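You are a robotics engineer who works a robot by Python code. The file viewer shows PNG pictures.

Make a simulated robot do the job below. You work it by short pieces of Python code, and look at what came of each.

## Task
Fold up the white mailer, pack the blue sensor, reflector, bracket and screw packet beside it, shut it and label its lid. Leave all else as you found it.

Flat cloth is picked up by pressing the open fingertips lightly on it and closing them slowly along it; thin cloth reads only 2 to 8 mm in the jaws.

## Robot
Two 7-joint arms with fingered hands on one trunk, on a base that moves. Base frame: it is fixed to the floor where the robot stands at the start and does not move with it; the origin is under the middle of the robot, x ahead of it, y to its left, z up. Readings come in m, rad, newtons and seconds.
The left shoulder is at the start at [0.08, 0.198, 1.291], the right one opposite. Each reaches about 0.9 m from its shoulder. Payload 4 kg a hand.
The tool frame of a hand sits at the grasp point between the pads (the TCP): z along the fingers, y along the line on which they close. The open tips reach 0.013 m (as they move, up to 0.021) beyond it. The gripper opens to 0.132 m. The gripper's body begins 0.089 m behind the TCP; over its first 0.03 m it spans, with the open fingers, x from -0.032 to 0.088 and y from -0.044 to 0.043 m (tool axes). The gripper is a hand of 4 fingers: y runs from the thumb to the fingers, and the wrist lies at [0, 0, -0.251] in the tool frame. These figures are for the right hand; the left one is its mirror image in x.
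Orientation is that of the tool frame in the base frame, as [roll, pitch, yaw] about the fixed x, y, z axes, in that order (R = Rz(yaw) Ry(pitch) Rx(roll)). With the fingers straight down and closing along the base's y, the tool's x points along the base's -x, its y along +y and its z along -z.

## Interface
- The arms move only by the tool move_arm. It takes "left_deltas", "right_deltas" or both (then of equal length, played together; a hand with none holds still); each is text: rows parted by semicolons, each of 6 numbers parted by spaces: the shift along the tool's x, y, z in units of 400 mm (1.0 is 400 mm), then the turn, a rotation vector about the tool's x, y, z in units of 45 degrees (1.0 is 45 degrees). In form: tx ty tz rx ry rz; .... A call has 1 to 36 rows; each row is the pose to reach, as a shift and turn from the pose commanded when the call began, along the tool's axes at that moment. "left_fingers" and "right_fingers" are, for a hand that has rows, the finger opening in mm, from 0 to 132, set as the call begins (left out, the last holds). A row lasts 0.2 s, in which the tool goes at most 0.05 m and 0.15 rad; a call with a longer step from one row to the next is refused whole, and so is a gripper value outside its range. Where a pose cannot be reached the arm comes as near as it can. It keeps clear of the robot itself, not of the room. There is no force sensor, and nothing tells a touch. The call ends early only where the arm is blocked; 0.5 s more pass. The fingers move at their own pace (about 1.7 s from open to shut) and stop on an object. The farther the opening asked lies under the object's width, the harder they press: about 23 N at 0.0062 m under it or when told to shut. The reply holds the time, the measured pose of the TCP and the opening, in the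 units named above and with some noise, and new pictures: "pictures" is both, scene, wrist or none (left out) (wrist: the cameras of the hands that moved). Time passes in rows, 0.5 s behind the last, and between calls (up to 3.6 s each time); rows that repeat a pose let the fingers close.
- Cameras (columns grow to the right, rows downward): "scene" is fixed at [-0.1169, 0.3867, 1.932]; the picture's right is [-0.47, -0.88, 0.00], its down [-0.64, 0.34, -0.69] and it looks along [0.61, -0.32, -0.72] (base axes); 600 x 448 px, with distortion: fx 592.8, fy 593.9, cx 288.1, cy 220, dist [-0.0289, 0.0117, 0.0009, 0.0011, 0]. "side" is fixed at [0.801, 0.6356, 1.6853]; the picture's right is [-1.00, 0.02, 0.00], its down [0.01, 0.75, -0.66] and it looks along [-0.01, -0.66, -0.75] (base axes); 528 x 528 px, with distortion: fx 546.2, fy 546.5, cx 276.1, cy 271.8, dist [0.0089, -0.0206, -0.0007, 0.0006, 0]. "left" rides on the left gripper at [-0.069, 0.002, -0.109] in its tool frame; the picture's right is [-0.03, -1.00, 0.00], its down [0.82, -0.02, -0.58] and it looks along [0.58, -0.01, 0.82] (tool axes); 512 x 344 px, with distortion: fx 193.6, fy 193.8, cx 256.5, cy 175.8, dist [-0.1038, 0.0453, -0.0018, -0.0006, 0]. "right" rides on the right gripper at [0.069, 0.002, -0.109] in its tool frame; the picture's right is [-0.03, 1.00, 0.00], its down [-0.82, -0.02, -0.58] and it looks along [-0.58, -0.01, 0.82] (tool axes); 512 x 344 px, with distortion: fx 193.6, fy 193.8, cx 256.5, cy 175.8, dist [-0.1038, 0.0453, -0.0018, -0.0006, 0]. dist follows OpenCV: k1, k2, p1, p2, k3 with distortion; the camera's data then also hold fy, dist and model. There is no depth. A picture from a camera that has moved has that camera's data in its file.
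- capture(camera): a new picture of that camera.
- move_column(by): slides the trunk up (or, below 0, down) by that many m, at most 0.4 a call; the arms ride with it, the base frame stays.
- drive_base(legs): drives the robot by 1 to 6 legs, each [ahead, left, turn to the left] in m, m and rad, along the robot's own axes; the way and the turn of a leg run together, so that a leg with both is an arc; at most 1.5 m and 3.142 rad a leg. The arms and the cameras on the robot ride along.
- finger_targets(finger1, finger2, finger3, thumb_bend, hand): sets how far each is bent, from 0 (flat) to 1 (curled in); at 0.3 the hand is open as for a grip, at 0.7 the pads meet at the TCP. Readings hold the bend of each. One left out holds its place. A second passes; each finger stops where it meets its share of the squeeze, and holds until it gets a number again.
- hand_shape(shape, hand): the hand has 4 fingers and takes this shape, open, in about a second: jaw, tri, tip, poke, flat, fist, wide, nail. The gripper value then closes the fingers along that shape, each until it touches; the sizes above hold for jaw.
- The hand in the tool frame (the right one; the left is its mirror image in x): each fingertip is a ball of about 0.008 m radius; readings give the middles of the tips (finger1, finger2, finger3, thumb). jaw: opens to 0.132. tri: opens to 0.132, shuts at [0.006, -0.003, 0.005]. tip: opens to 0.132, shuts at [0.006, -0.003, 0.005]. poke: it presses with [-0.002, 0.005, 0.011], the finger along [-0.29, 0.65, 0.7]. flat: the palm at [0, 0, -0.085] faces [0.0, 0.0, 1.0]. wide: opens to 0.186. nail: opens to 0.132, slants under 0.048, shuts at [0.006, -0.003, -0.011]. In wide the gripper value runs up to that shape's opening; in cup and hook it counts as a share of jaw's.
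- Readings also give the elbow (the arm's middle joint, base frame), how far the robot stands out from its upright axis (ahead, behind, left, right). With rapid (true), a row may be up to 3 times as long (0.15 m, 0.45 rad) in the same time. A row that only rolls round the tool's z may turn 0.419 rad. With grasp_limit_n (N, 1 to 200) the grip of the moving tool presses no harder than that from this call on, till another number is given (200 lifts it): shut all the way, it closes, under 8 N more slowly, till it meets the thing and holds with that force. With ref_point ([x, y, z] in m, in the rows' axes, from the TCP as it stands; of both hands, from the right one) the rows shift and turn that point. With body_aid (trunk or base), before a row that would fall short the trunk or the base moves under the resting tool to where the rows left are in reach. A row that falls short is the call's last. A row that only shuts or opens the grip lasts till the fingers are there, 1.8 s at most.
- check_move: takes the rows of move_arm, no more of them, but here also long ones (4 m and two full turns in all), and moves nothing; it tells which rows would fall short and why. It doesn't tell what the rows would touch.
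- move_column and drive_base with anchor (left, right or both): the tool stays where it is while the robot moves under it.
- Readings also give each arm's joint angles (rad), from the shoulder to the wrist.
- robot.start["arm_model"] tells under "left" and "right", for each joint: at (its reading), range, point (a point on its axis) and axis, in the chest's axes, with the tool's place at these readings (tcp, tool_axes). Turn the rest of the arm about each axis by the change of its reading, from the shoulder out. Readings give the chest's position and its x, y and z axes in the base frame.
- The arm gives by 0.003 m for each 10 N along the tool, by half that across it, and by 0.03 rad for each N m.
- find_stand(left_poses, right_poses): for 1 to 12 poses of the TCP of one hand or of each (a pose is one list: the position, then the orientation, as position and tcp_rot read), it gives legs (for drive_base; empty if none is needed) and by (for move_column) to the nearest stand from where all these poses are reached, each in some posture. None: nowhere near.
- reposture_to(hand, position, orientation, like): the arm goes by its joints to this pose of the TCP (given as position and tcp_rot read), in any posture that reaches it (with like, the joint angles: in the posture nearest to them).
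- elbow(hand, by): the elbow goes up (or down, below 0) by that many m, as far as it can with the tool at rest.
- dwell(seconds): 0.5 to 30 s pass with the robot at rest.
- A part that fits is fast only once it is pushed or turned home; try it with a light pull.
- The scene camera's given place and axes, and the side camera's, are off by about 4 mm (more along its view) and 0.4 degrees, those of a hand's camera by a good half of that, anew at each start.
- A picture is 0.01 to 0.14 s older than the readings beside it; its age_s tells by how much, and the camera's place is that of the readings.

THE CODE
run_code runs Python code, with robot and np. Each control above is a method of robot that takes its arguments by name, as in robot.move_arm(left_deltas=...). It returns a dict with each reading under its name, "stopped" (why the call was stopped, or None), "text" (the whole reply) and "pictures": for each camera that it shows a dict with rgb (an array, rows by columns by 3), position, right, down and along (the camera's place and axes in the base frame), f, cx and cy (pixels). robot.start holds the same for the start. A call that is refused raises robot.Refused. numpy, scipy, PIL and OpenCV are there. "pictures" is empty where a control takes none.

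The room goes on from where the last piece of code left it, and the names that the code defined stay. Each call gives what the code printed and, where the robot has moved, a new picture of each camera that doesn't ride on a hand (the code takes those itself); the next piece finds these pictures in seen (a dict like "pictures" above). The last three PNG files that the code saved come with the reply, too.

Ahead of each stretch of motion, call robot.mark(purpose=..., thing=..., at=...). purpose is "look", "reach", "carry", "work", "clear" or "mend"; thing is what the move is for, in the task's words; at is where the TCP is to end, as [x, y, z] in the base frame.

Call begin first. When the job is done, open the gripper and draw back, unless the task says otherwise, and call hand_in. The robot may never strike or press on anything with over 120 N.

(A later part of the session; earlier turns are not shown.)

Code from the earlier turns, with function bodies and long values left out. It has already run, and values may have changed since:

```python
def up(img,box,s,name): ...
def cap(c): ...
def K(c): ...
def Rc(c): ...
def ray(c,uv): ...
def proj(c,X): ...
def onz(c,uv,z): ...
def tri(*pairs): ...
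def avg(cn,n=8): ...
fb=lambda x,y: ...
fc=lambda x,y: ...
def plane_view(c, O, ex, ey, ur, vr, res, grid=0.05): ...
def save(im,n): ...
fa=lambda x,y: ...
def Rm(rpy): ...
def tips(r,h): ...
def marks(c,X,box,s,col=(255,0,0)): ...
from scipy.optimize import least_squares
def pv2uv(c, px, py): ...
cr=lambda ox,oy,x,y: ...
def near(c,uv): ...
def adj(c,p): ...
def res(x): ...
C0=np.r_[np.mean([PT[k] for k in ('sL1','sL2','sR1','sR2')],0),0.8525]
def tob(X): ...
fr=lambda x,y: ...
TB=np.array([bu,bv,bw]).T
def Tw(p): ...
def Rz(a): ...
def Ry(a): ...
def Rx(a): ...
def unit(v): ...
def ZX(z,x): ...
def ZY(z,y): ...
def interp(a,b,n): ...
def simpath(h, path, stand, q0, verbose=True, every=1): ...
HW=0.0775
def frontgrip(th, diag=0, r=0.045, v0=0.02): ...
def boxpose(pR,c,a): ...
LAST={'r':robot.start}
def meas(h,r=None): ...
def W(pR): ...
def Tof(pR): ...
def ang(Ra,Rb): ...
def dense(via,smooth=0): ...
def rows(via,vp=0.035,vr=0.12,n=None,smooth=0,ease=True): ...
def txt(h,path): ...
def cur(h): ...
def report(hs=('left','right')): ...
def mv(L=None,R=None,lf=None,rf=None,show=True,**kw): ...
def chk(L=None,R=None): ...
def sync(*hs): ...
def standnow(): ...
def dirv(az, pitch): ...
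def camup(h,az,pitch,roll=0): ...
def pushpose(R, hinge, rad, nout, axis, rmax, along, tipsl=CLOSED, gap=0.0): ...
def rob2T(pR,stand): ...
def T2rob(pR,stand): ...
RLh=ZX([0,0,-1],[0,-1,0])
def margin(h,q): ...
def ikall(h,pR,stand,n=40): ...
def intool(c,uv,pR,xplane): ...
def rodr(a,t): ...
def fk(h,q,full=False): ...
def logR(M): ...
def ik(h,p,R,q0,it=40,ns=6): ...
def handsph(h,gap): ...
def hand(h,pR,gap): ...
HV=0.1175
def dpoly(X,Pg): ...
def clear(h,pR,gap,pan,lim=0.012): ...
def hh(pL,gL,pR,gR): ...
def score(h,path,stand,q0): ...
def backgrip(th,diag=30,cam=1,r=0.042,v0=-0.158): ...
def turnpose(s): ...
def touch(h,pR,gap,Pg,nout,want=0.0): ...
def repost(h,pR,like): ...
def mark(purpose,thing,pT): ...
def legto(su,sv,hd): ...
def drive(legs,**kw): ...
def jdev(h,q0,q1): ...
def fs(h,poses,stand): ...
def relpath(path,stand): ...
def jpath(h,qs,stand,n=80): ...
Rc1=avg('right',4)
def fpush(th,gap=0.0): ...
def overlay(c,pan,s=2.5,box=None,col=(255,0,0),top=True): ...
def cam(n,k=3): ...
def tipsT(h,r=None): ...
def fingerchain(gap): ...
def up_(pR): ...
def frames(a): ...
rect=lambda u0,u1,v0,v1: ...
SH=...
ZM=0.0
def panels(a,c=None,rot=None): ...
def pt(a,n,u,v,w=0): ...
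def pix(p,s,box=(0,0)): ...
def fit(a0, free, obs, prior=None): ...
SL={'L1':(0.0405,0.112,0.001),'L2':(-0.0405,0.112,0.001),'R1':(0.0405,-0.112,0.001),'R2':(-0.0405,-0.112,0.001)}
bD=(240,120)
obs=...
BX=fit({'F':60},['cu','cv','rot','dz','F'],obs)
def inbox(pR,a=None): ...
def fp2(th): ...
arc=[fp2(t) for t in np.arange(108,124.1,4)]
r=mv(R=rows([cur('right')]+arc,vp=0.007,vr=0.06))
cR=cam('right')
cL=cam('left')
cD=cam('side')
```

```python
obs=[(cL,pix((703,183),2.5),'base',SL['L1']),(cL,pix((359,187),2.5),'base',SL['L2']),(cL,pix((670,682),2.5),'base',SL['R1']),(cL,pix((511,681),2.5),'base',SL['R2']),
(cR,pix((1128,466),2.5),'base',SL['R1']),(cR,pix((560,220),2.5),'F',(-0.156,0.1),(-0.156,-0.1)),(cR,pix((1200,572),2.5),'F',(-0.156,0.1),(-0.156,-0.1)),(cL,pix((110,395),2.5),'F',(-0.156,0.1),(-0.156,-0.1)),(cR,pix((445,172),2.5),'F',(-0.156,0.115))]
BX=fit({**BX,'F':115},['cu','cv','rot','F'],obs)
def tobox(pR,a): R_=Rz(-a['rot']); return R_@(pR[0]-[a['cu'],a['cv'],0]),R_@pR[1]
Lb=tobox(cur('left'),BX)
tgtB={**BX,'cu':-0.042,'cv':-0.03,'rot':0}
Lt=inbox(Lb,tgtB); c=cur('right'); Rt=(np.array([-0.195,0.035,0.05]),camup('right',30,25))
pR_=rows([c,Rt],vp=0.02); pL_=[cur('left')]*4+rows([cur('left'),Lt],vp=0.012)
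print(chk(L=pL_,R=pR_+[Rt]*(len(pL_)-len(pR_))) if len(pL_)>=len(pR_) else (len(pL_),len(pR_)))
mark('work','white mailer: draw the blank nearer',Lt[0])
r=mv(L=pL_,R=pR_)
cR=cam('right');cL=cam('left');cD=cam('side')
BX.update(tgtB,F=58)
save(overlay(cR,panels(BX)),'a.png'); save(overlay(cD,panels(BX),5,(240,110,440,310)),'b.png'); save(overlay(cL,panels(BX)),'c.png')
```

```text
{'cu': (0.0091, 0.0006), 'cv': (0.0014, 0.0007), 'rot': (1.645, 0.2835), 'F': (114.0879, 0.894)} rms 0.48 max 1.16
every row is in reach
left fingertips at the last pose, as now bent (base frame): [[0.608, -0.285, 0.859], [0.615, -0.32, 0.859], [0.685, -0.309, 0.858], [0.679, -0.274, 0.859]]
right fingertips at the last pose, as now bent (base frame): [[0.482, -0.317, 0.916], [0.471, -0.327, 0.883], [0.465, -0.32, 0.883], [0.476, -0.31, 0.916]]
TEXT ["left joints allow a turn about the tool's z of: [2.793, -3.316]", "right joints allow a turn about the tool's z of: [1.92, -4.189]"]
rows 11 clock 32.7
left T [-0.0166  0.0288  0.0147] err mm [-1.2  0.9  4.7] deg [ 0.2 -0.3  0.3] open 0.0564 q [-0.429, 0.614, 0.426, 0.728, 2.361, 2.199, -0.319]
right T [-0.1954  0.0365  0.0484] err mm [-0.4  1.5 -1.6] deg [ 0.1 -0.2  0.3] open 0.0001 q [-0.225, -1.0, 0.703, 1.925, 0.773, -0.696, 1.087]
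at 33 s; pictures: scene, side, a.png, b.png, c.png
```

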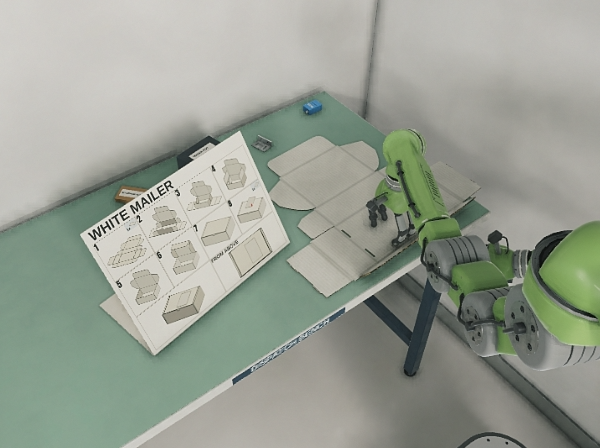

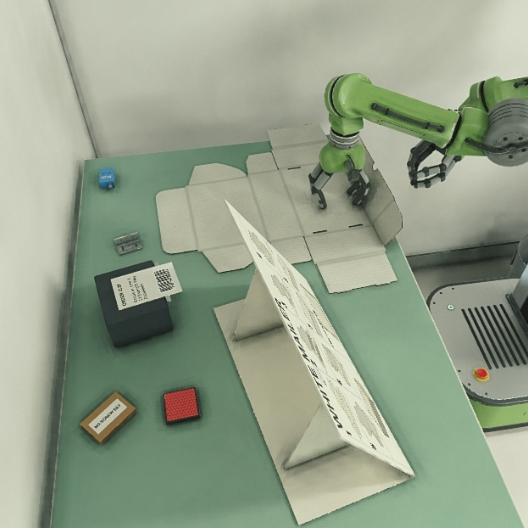

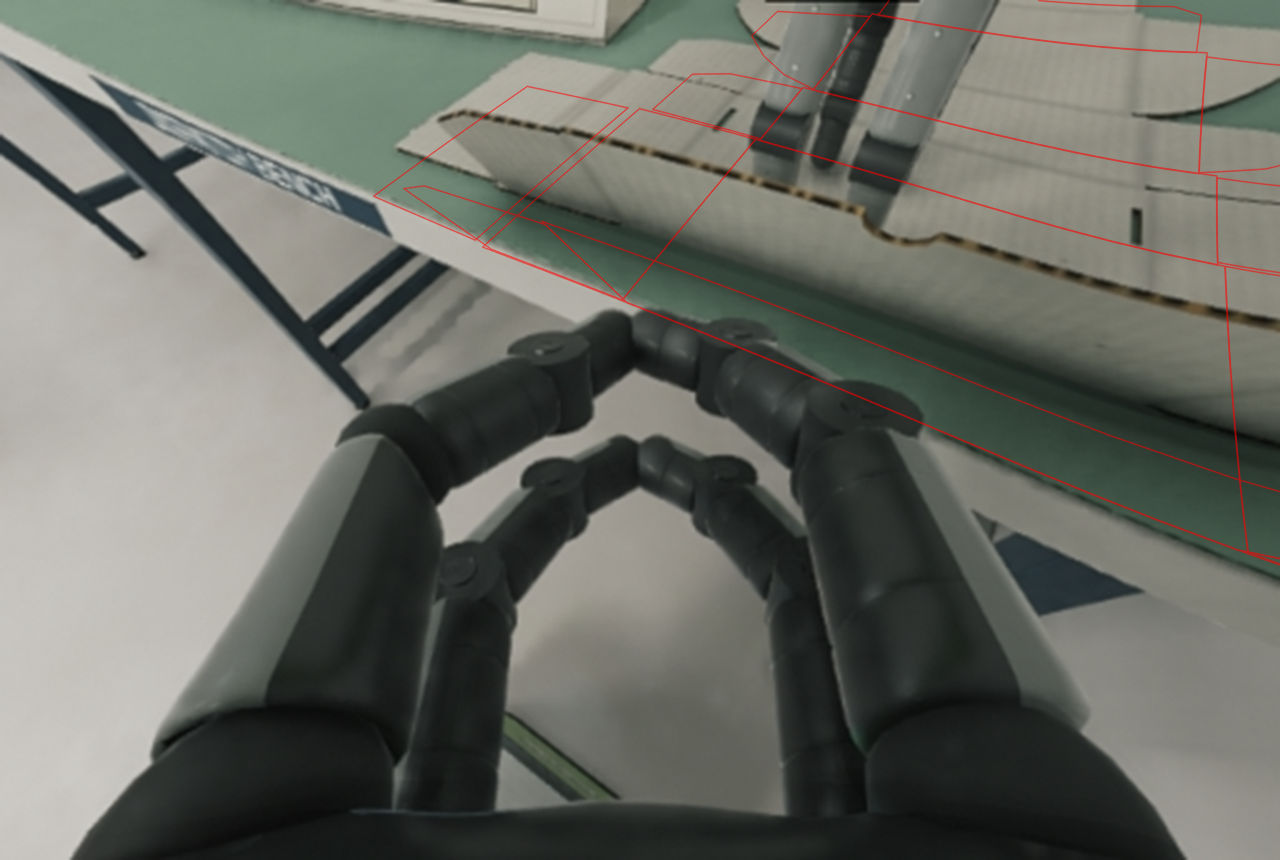

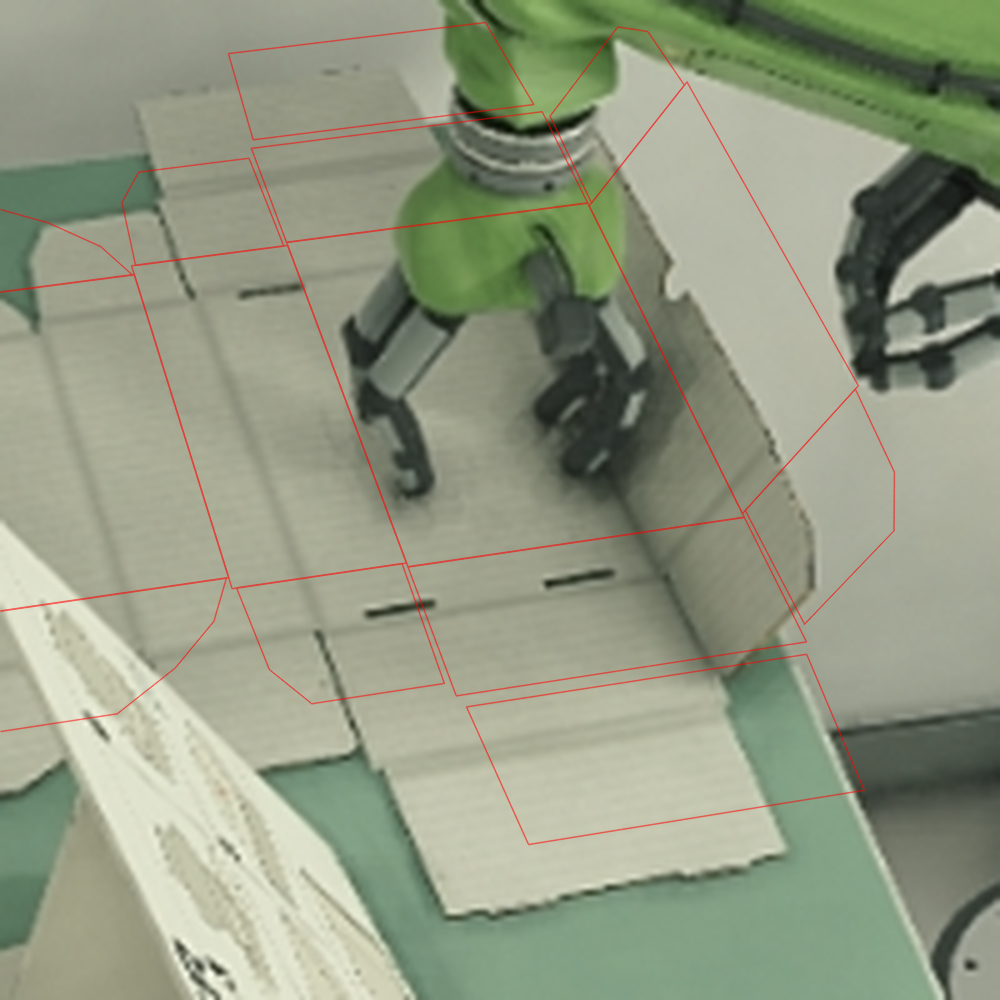

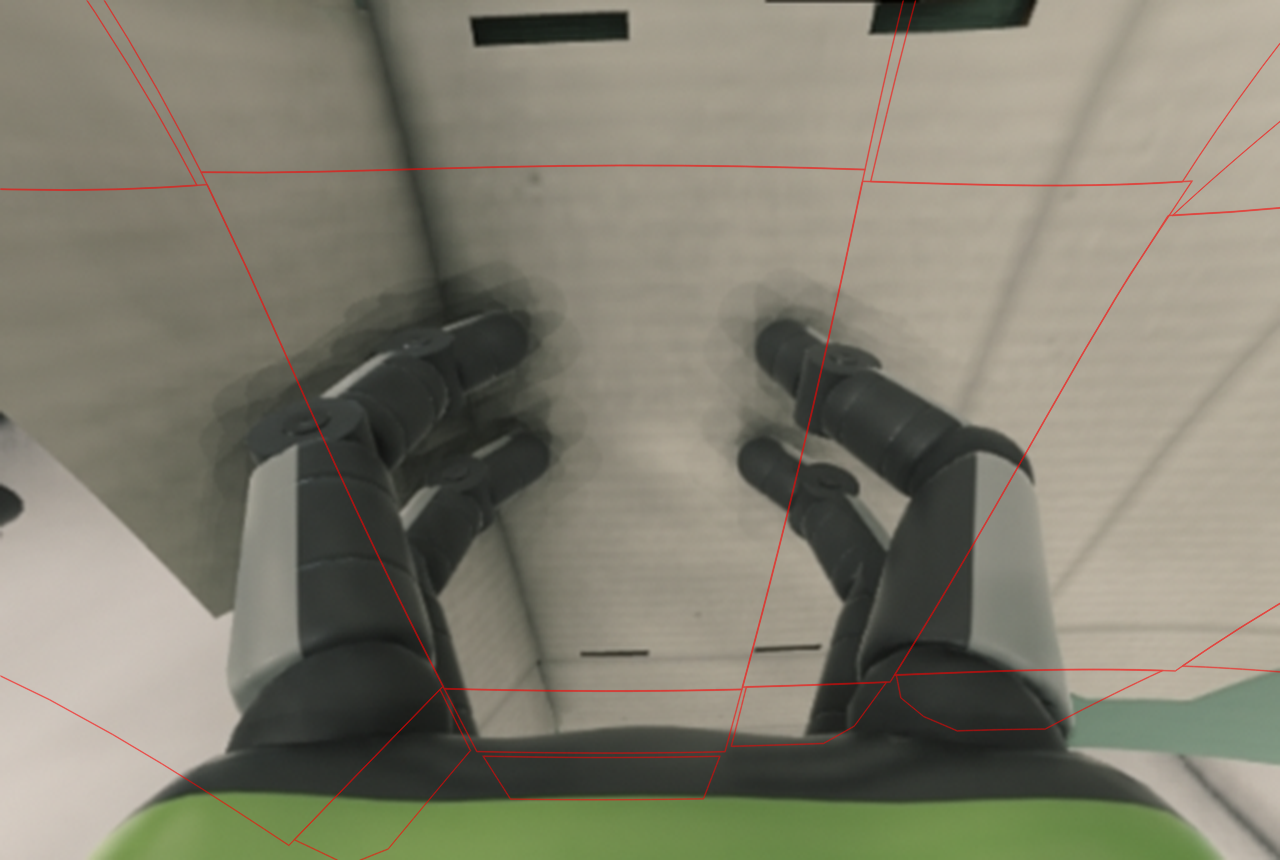

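```python
bD=(240,110)
obs=[(cD,pix((400,608),5,bD),'base',SL['L1']),(cD,pix((579,577),5,bD),'base',SL['L2']),
(cD,pix((812,535),5,bD),'eFL',(-0.151,0.166)),(cD,pix((815,592),5,bD),'eFL',(-0.138,0.189)),(cD,pix((663,281),5,bD),'F',(-0.146,0)),
(cL,pix((550,28),2.5),'base',SL['L2']),(cL,pix((788,648),2.5),'base',SL['R1']),(cL,pix((615,653),2.5),'base',SL['R2']),(cL,pix((216,616),2.5),'F',(-0.156,0.01)),
(cR,pix((1137,226),2.5),'base',SL['R1']),(cR,pix((724,119),2.5),'base',SL['L1']),
(cR,pix((700,163),2.5),'F',(-0.156,0.1),(-0.156,-0.1)),(cR,pix((1200,303),2.5),'F',(-0.156,0.1),(-0.156,-0.1))]
BX=fit({'F':60},['cu','cv','rot','dz','F'],obs)
up(cD['rgb'],(300,180,380,220),14,'a.png')
up(Rc1['rgb'],(60,50,200,120),9,'b.png')
print(LAST['r']['left_fingertips'],tipsT('left'))
```

```text
{'cu': (0.0087, 0.0006), 'cv': (0.0002, 0.0007), 'rot': (1.4776, 0.2561), 'dz': (-0.0005, 0.0007), 'F': (57.9298, 0.8146)} rms 0.67 max 2.39
[[-0.0172, 0.0381, 0.0055], [0.0181, 0.0347, 0.005], [0.0181, -0.0365, 0.0043], [-0.0184, -0.0362, 0.0044]] [[-0.0542  0.0469  0.0091]
 [-0.0517  0.0116  0.0095]
 [ 0.0195  0.0099  0.0105]
 [ 0.0201  0.0464  0.0105]]
at 33 s; pictures: a.png, b.png
```

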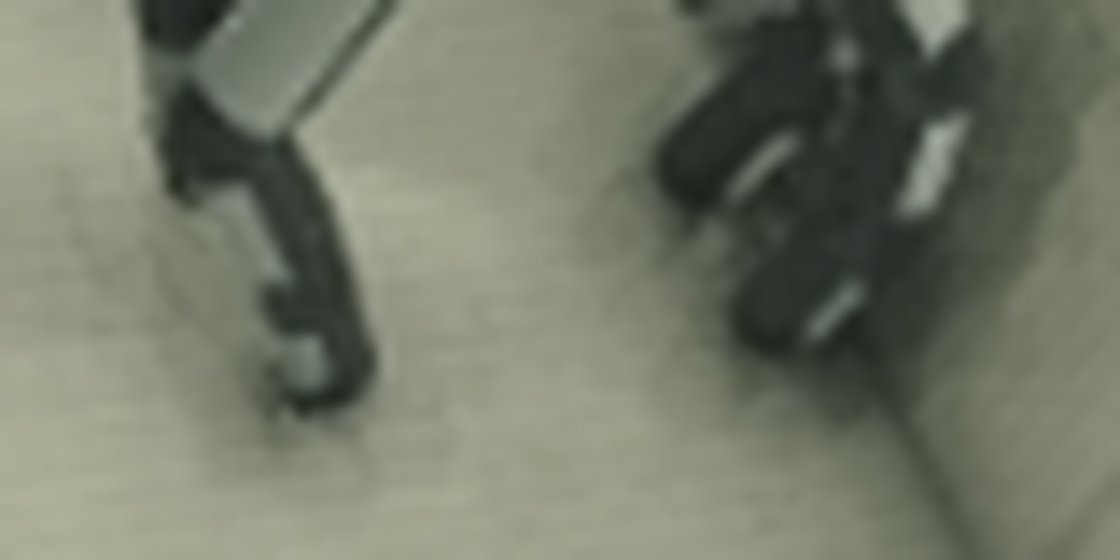

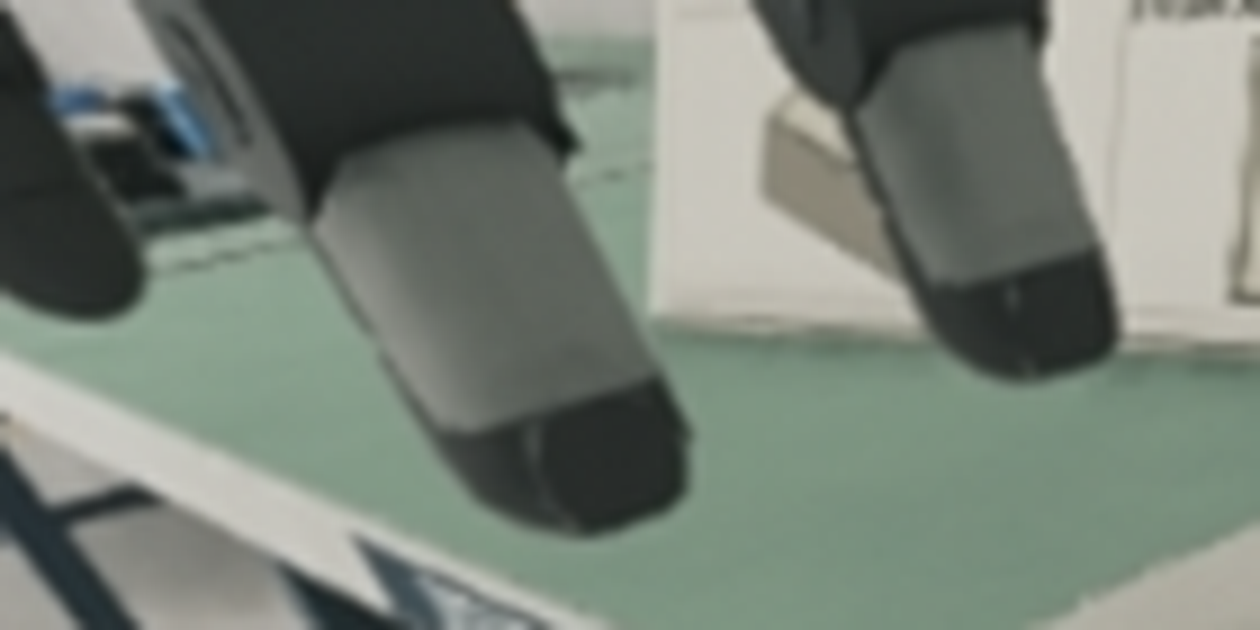

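```python
CLOSED=np.array([[0.018,0.005,0.005],[-0.018,0.005,0.005],[-0.018,-0.005,0.005],[0.018,-0.005,0.005]])
def fp3(th):
    R=camup('right',28,np.interp(th,[60,100,135,170],[22,30,48,58])); nout=Ry(th)@[0,0,-1]
    return inbox(pushpose(R,np.array([-HW,0,0.0]),Ry(th)@[-1,0,0],nout,np.array([0,1.,0]),np.interp(th,[60,138,165],[0.064,0.066,0.084]),0.022,CLOSED,gap=-0.0005))
RL2=Ry(-6)@RLh
hold2=inbox((np.array([0.067,0.095,0.0105]),RL2)); gl=0.012
for t in (60,90,120,140,155,165): print(t,np.round(fp3(t)[0],3),clear('right',fp3(t),0,panels({**BX,'F':t})),hh(hold2,gl,fp3(t),0),clear('left',hold2,gl,panels({**BX,'F':t}),0.02))
c=cur('left'); pL_=rows([c,(c[0]+[0.004,0.003,0.022],c[1]),(hold2[0]+[0,0,0.02],hold2[1]),hold2],vp=0.018,smooth=3)
g=fp3(56); pR_=rows([cur('right'),g],n=len(pL_))
arc=rows([g]+[fp3(t) for t in np.arange(60,140.1,5)],vp=0.011,vr=0.06)
print(len(pL_),len(arc)); print(chk(L=pL_+[hold2]*len(arc),R=pR_+arc))
```

```text
60 [-0.12   0.019  0.034] ['F/tip -2', 'table/tip 11', 'tfront/tip 11'] fing-tip 131 ['base/tip -5', 'B/tip -2', 'eBL/tip -1', 'oL/tip -3', 'table/tip -1']
90 [-0.092  0.02   0.051] ['F/tip -2'] fing-tip 104 ['base/tip -5', 'B/tip -2', 'eBL/tip -1', 'oL/tip -3', 'table/tip -1']
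120 [-0.06   0.02   0.051] ['F/tip -1'] fing-tip 73 ['base/tip -5', 'B/tip -2', 'eBL/tip -1', 'oL/tip -3', 'table/tip -1']
140 [-0.042  0.021  0.044] ['F/tip -1'] fing-tip 56 ['base/tip -5', 'B/tip -2', 'eBL/tip -1', 'oL/tip -3', 'table/tip -1']
155 [-0.024  0.021  0.042] ['F/tip -1'] fing-tip 41 ['base/tip -5', 'B/tip -2', 'eBL/tip -1', 'oL/tip -3', 'table/tip -1']
165 [-0.012  0.022  0.036] ['F/tip -0'] fing-tip 34 ['base/tip -5', 'B/tip -2', 'eBL/tip -1', 'oL/tip -3', 'table/tip -1']
10 12
every row is in reach
left fingertips at the last pose, as now bent (base frame): [[0.681, -0.203, 0.855], [0.691, -0.238, 0.856], [0.76, -0.223, 0.863], [0.753, -0.188, 0.863]]
right fingertips at the last pose, as now bent (base frame): [[0.639, -0.3, 0.904], [0.618, -0.318, 0.88], [0.612, -0.31, 0.88], [0.633, -0.293, 0.904]]
at 33 s; pictures: scene, side
```

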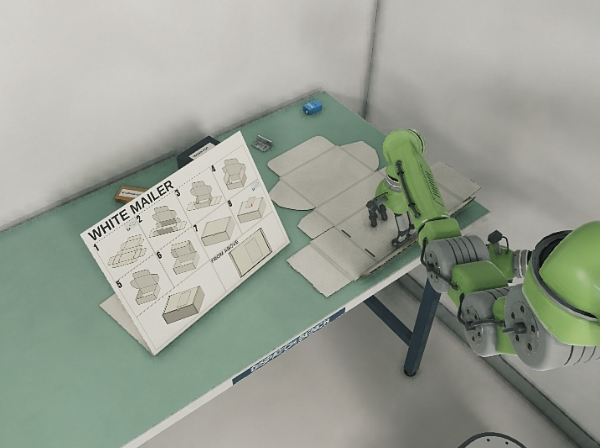

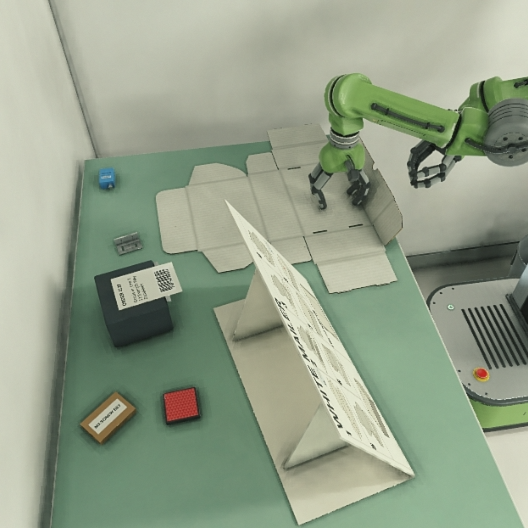

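```python
hold2=(hold2[0]+[0,0,0.0015],hold2[1])
pL_=rows([c,(c[0]+[0.004,0.003,0.022],c[1]),(hold2[0]+[0,0,0.02],hold2[1]),hold2],vp=0.018,smooth=3)
mark('work','white mailer: crease the front wall',arc[-1][0])
r=mv(L=pL_+[hold2]*len(arc),R=pR_+arc,lf=12)
cR=cam('right');cL=cam('left');cD=cam('side')
BX['F']=140
save(overlay(cR,panels(BX)),'a.png'); save(overlay(cD,panels(BX),5,(240,110,440,310)),'b.png'); save(overlay(cL,panels(BX)),'c.png')
```

```text
TEXT ["left joints allow a turn about the tool's z of: [2.793, -3.142]", "right joints allow a turn about the tool's z of: [1.396, -4.712]"]
rows 22 clock 37.4
left T [0.073  0.0963 0.0171] err mm [-0.2 -0.6  5.1] deg [ 0.  -0.1 -0. ] open 0.0119 q [-0.279, 0.843, 0.222, 0.609, 2.489, 1.911, -0.26]
right T [-0.0421  0.0212  0.0447] err mm [0.1 0.3 0.8] deg [-0.  -0.2  0.1] open 0.0001 q [-0.18, -0.407, 1.014, 1.321, 0.696, -1.501, 1.627]
at 37 s; pictures: scene, side, a.png, b.png, c.png
```

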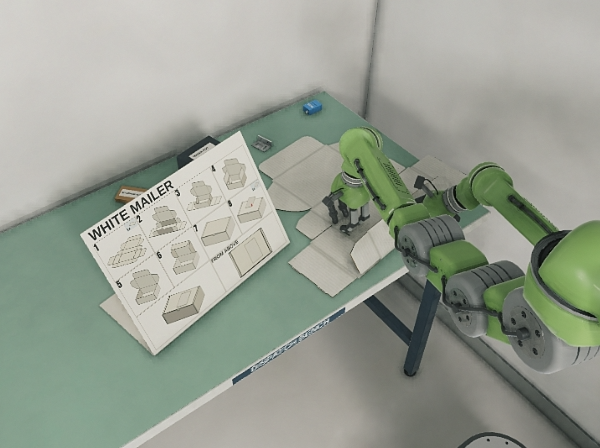

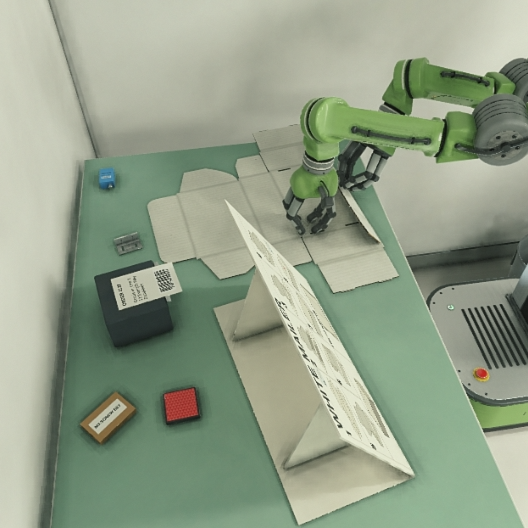

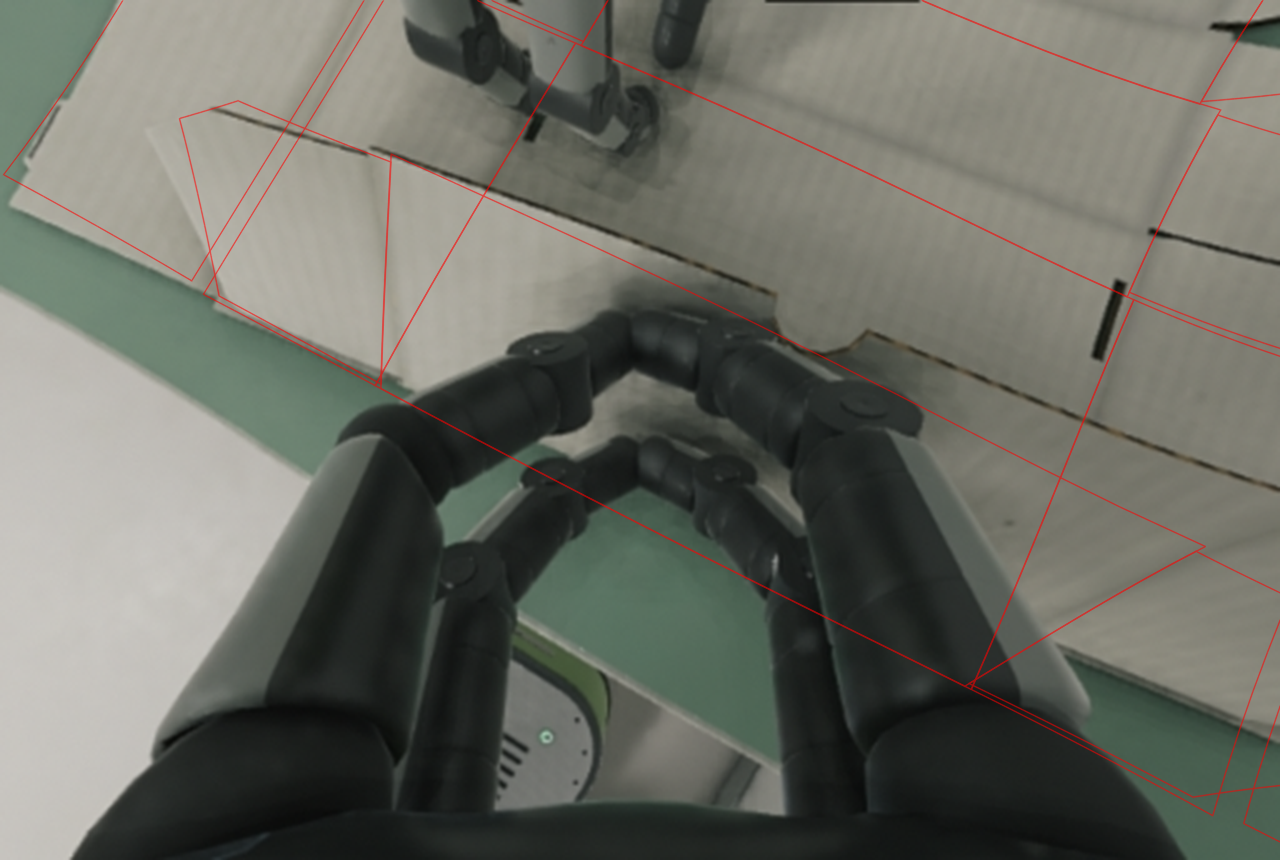

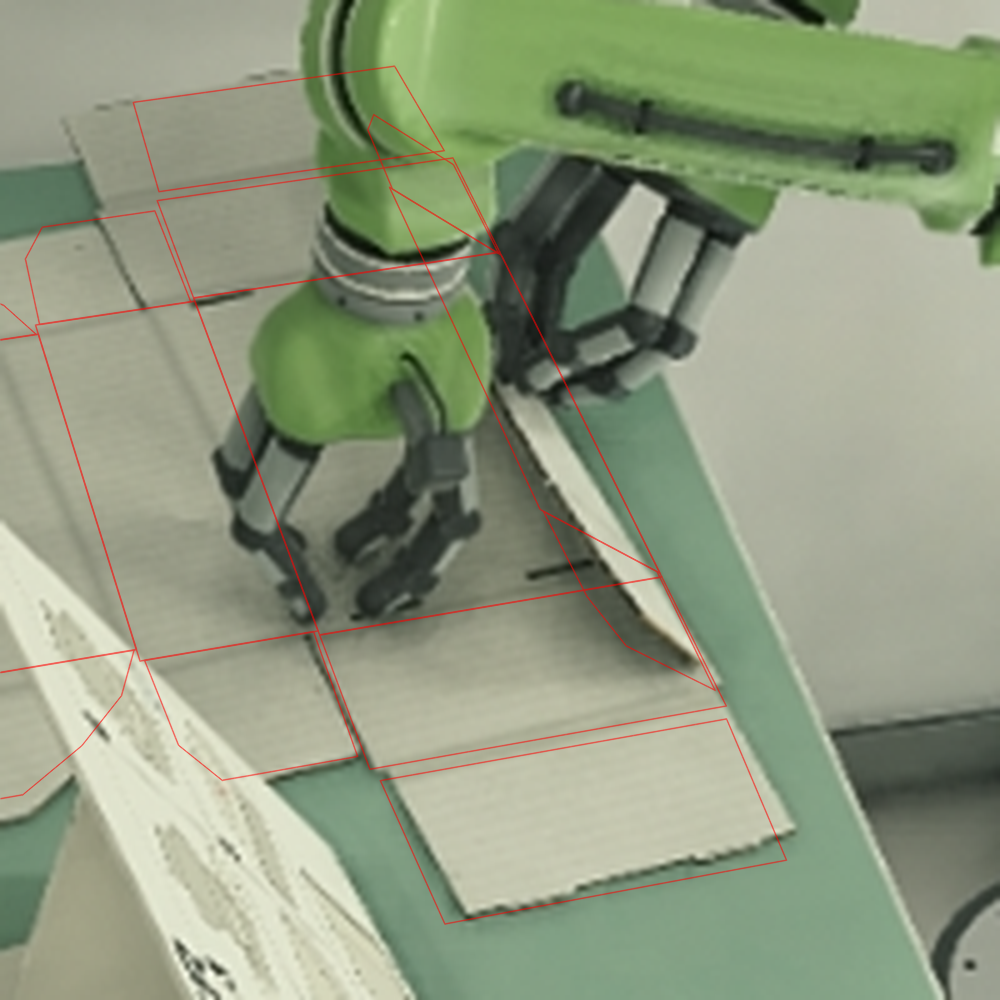

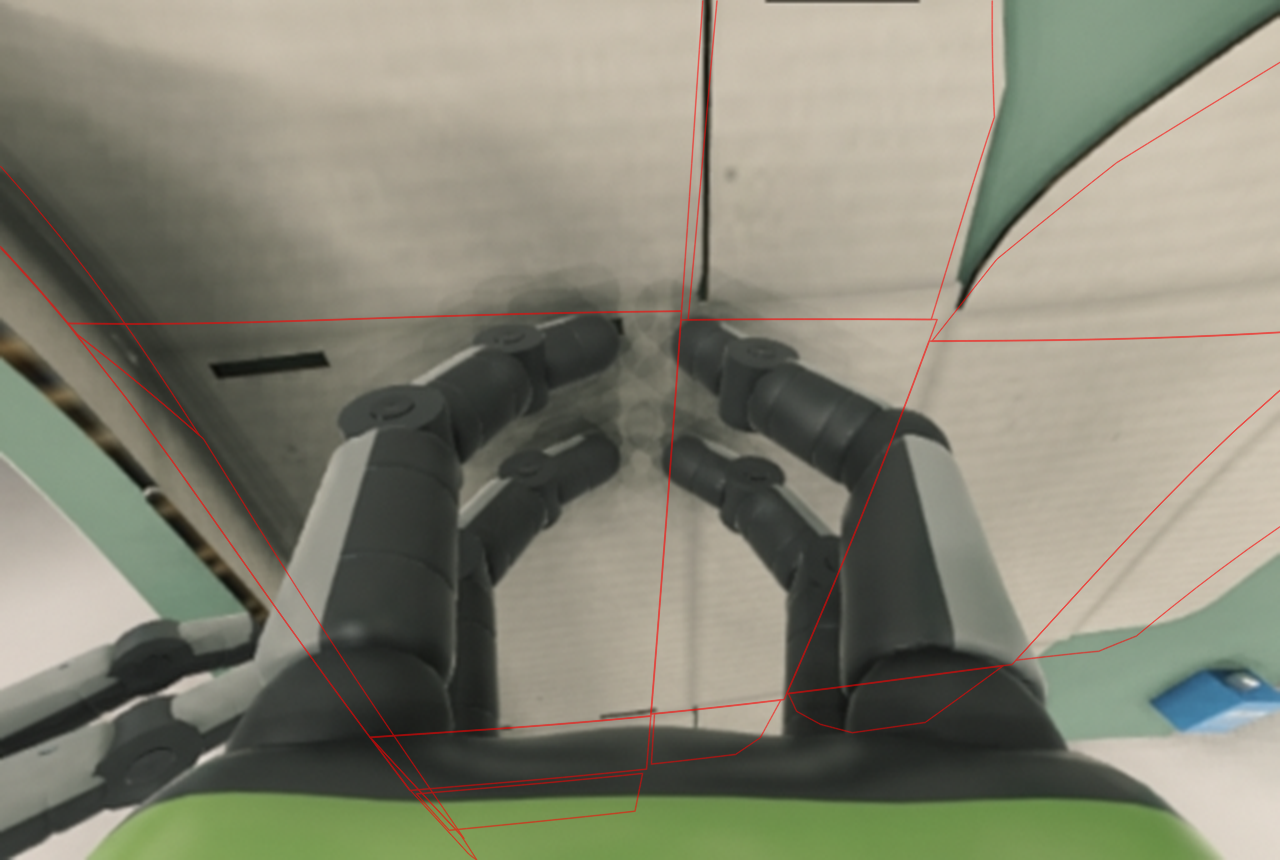

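```python
obs=[(cD,pix((222,298),5,bD),'base',SL['R1']),(cD,pix((562,570),5,bD),'base',SL['L2']),
(cD,pix((467,917),5,bD),'iL',(0.071,0.281)),(cD,pix((795,829),5,bD),'iL',(-0.071,0.281)),
(cL,pix((270,365),2.5),'base',SL['L2']),(cL,pix((629,714),2.5),'base',SL['R1']),
(cR,pix((1109,320),2.5),'base',SL['R1']),(cR,pix((372,149),2.5),'F',(-0.156,0.115)),(cR,pix((775,294),2.5),'F',(-0.156,0.01)),(cR,pix((867,331),2.5),'F',(-0.156,-0.01)),
(cR,pix((1200,462),2.5),'F',(-0.156,0.1),(-0.156,-0.1)),(cL,pix((148,491),2.5),'F',(-0.156,0.115))]
BX=fit({**BX,'F':130},['cu','cv','rot','F'],obs)
save(overlay(cR,panels(BX)),'a.png'); save(overlay(cL,panels(BX)),'c.png')
print(clear('right',meas_T:=Tof(meas('right')),0,panels(BX)),tobox(meas_T,BX)[0],tobox(cur('left'),BX)[0])
```

```text
{'cu': (0.0237, 0.0006), 'cv': (-0.0018, 0.0005), 'rot': (6.3851, 0.2227), 'F': (129.6535, 0.8373)} rms 0.47 max 1.34
['F/tip -1'] [-0.0628  0.0302  0.0447] [0.0602 0.0926 0.012 ]
at 37 s; pictures: a.png, c.png
```

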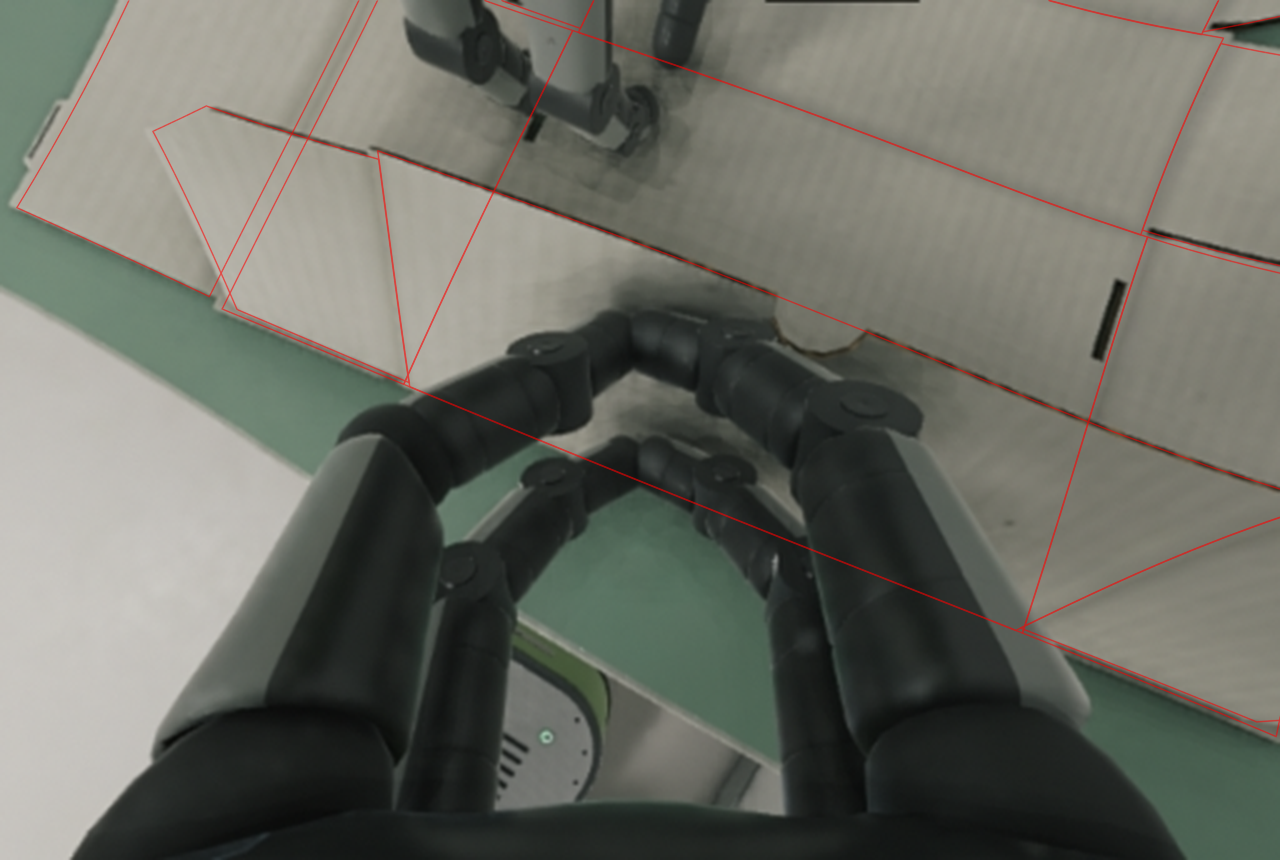

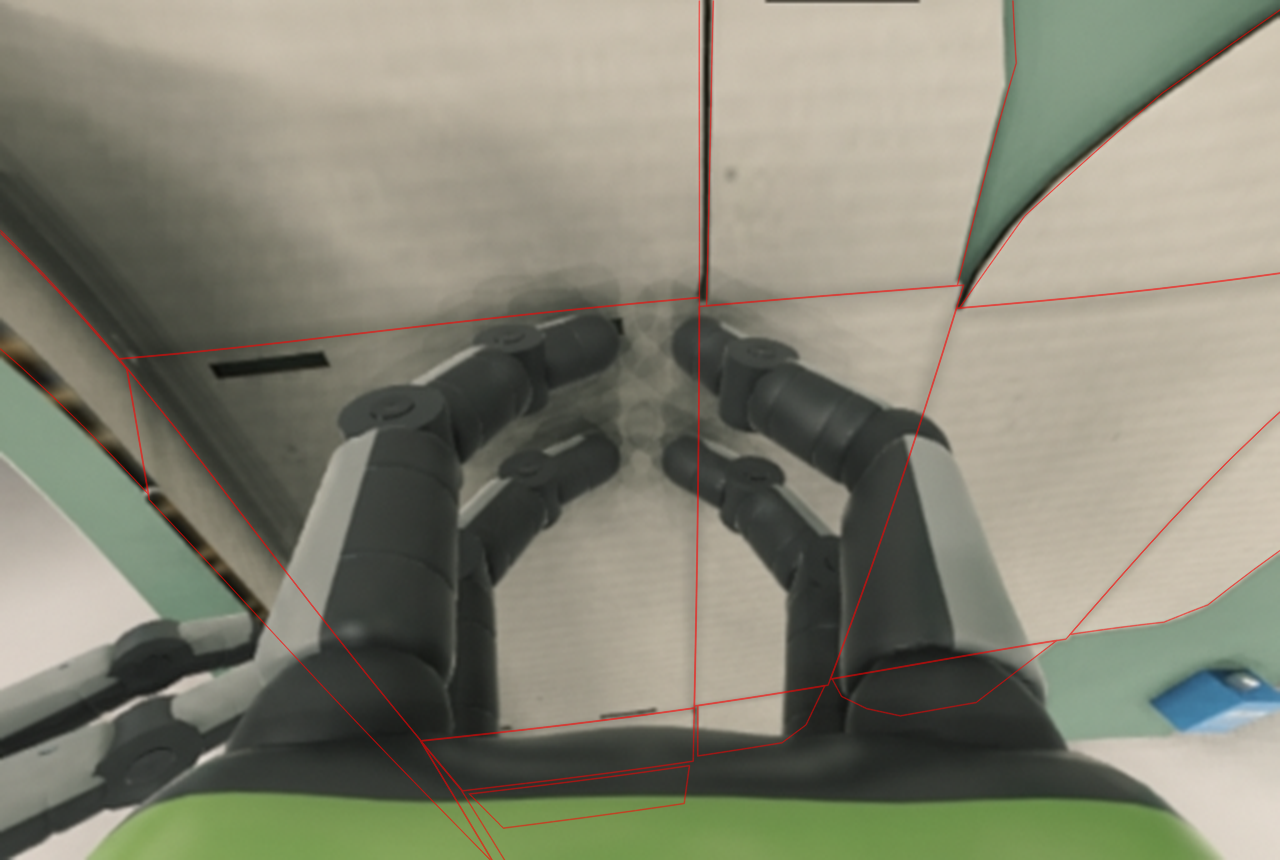

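```python
def fp3(th):
    R=camup('right',22,np.interp(th,[130,170],[48,60])); nout=Ry(th)@[0,0,-1]
    return inbox(pushpose(R,np.array([-HW,0,0.0]),Ry(th)@[-1,0,0],nout,np.array([0,1.,0]),np.interp(th,[130,140,168],[0.058,0.064,0.084]),0.03,CLOSED,gap=-0.0005))
for t in (135,150,168): print(t,np.round(fp3(t)[0],3),clear('right',fp3(t),0,panels({**BX,'F':t})),hh(cur('left'),gl,fp3(t),0),clear('left',cur('left'),gl,{k:v for k,v in panels({**BX,'F':t}).items() if k in('F','eFL')},0.03))
arc=rows([cur('right')]+[fp3(t) for t in np.arange(136,168.1,4)],vp=0.009,vr=0.06)
mark('work','white mailer: crease the front wall',arc[-1][0])
r=mv(R=arc); report(['left'])
cR=cam('right');cL=cam('left');cD=cam('side')
BX['F']=165
save(overlay(cR,panels(BX)),'a.png'); save(overlay(cD,panels(BX),5,(240,110,440,310)),'b.png'); save(overlay(cL,panels(BX)),'c.png')
```

```text
135 [-0.037  0.022  0.041] ['F/tip -1'] fing-tip 52 ['F/fing 26', 'table/tip 0']
150 [-0.02   0.023  0.041] ['F/tip -1'] fing-tip 37 ['F/fing 18', 'eFL/fing 23', 'table/tip 0']
168 [0.002 0.026 0.033] ['base/tip 11', 'F/tip -0'] fing-dist 23 ['F/fing 21', 'eFL/fing 26', 'table/tip 0']
TEXT ["right joints allow a turn about the tool's z of: [1.222, -4.887]"]
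rows 7 clock 39.3
right T [-0.0008  0.0268  0.0371] err mm [-3.   0.8  4.2] deg [ 0.2 -0.6  0.3] open 0.0001 q [-0.213, -0.124, 0.998, 1.03, 0.674, -1.658, 1.744]
left T [0.0737 0.0973 0.0173] err mm [0.5 0.4 5.3] deg [-0.1  0.3  0.1] open 0.0103 q [-0.274, 0.864, 0.208, 0.592, 2.496, 1.906, -0.258]
at 39 s; pictures: scene, side, a.png, b.png, c.png
```

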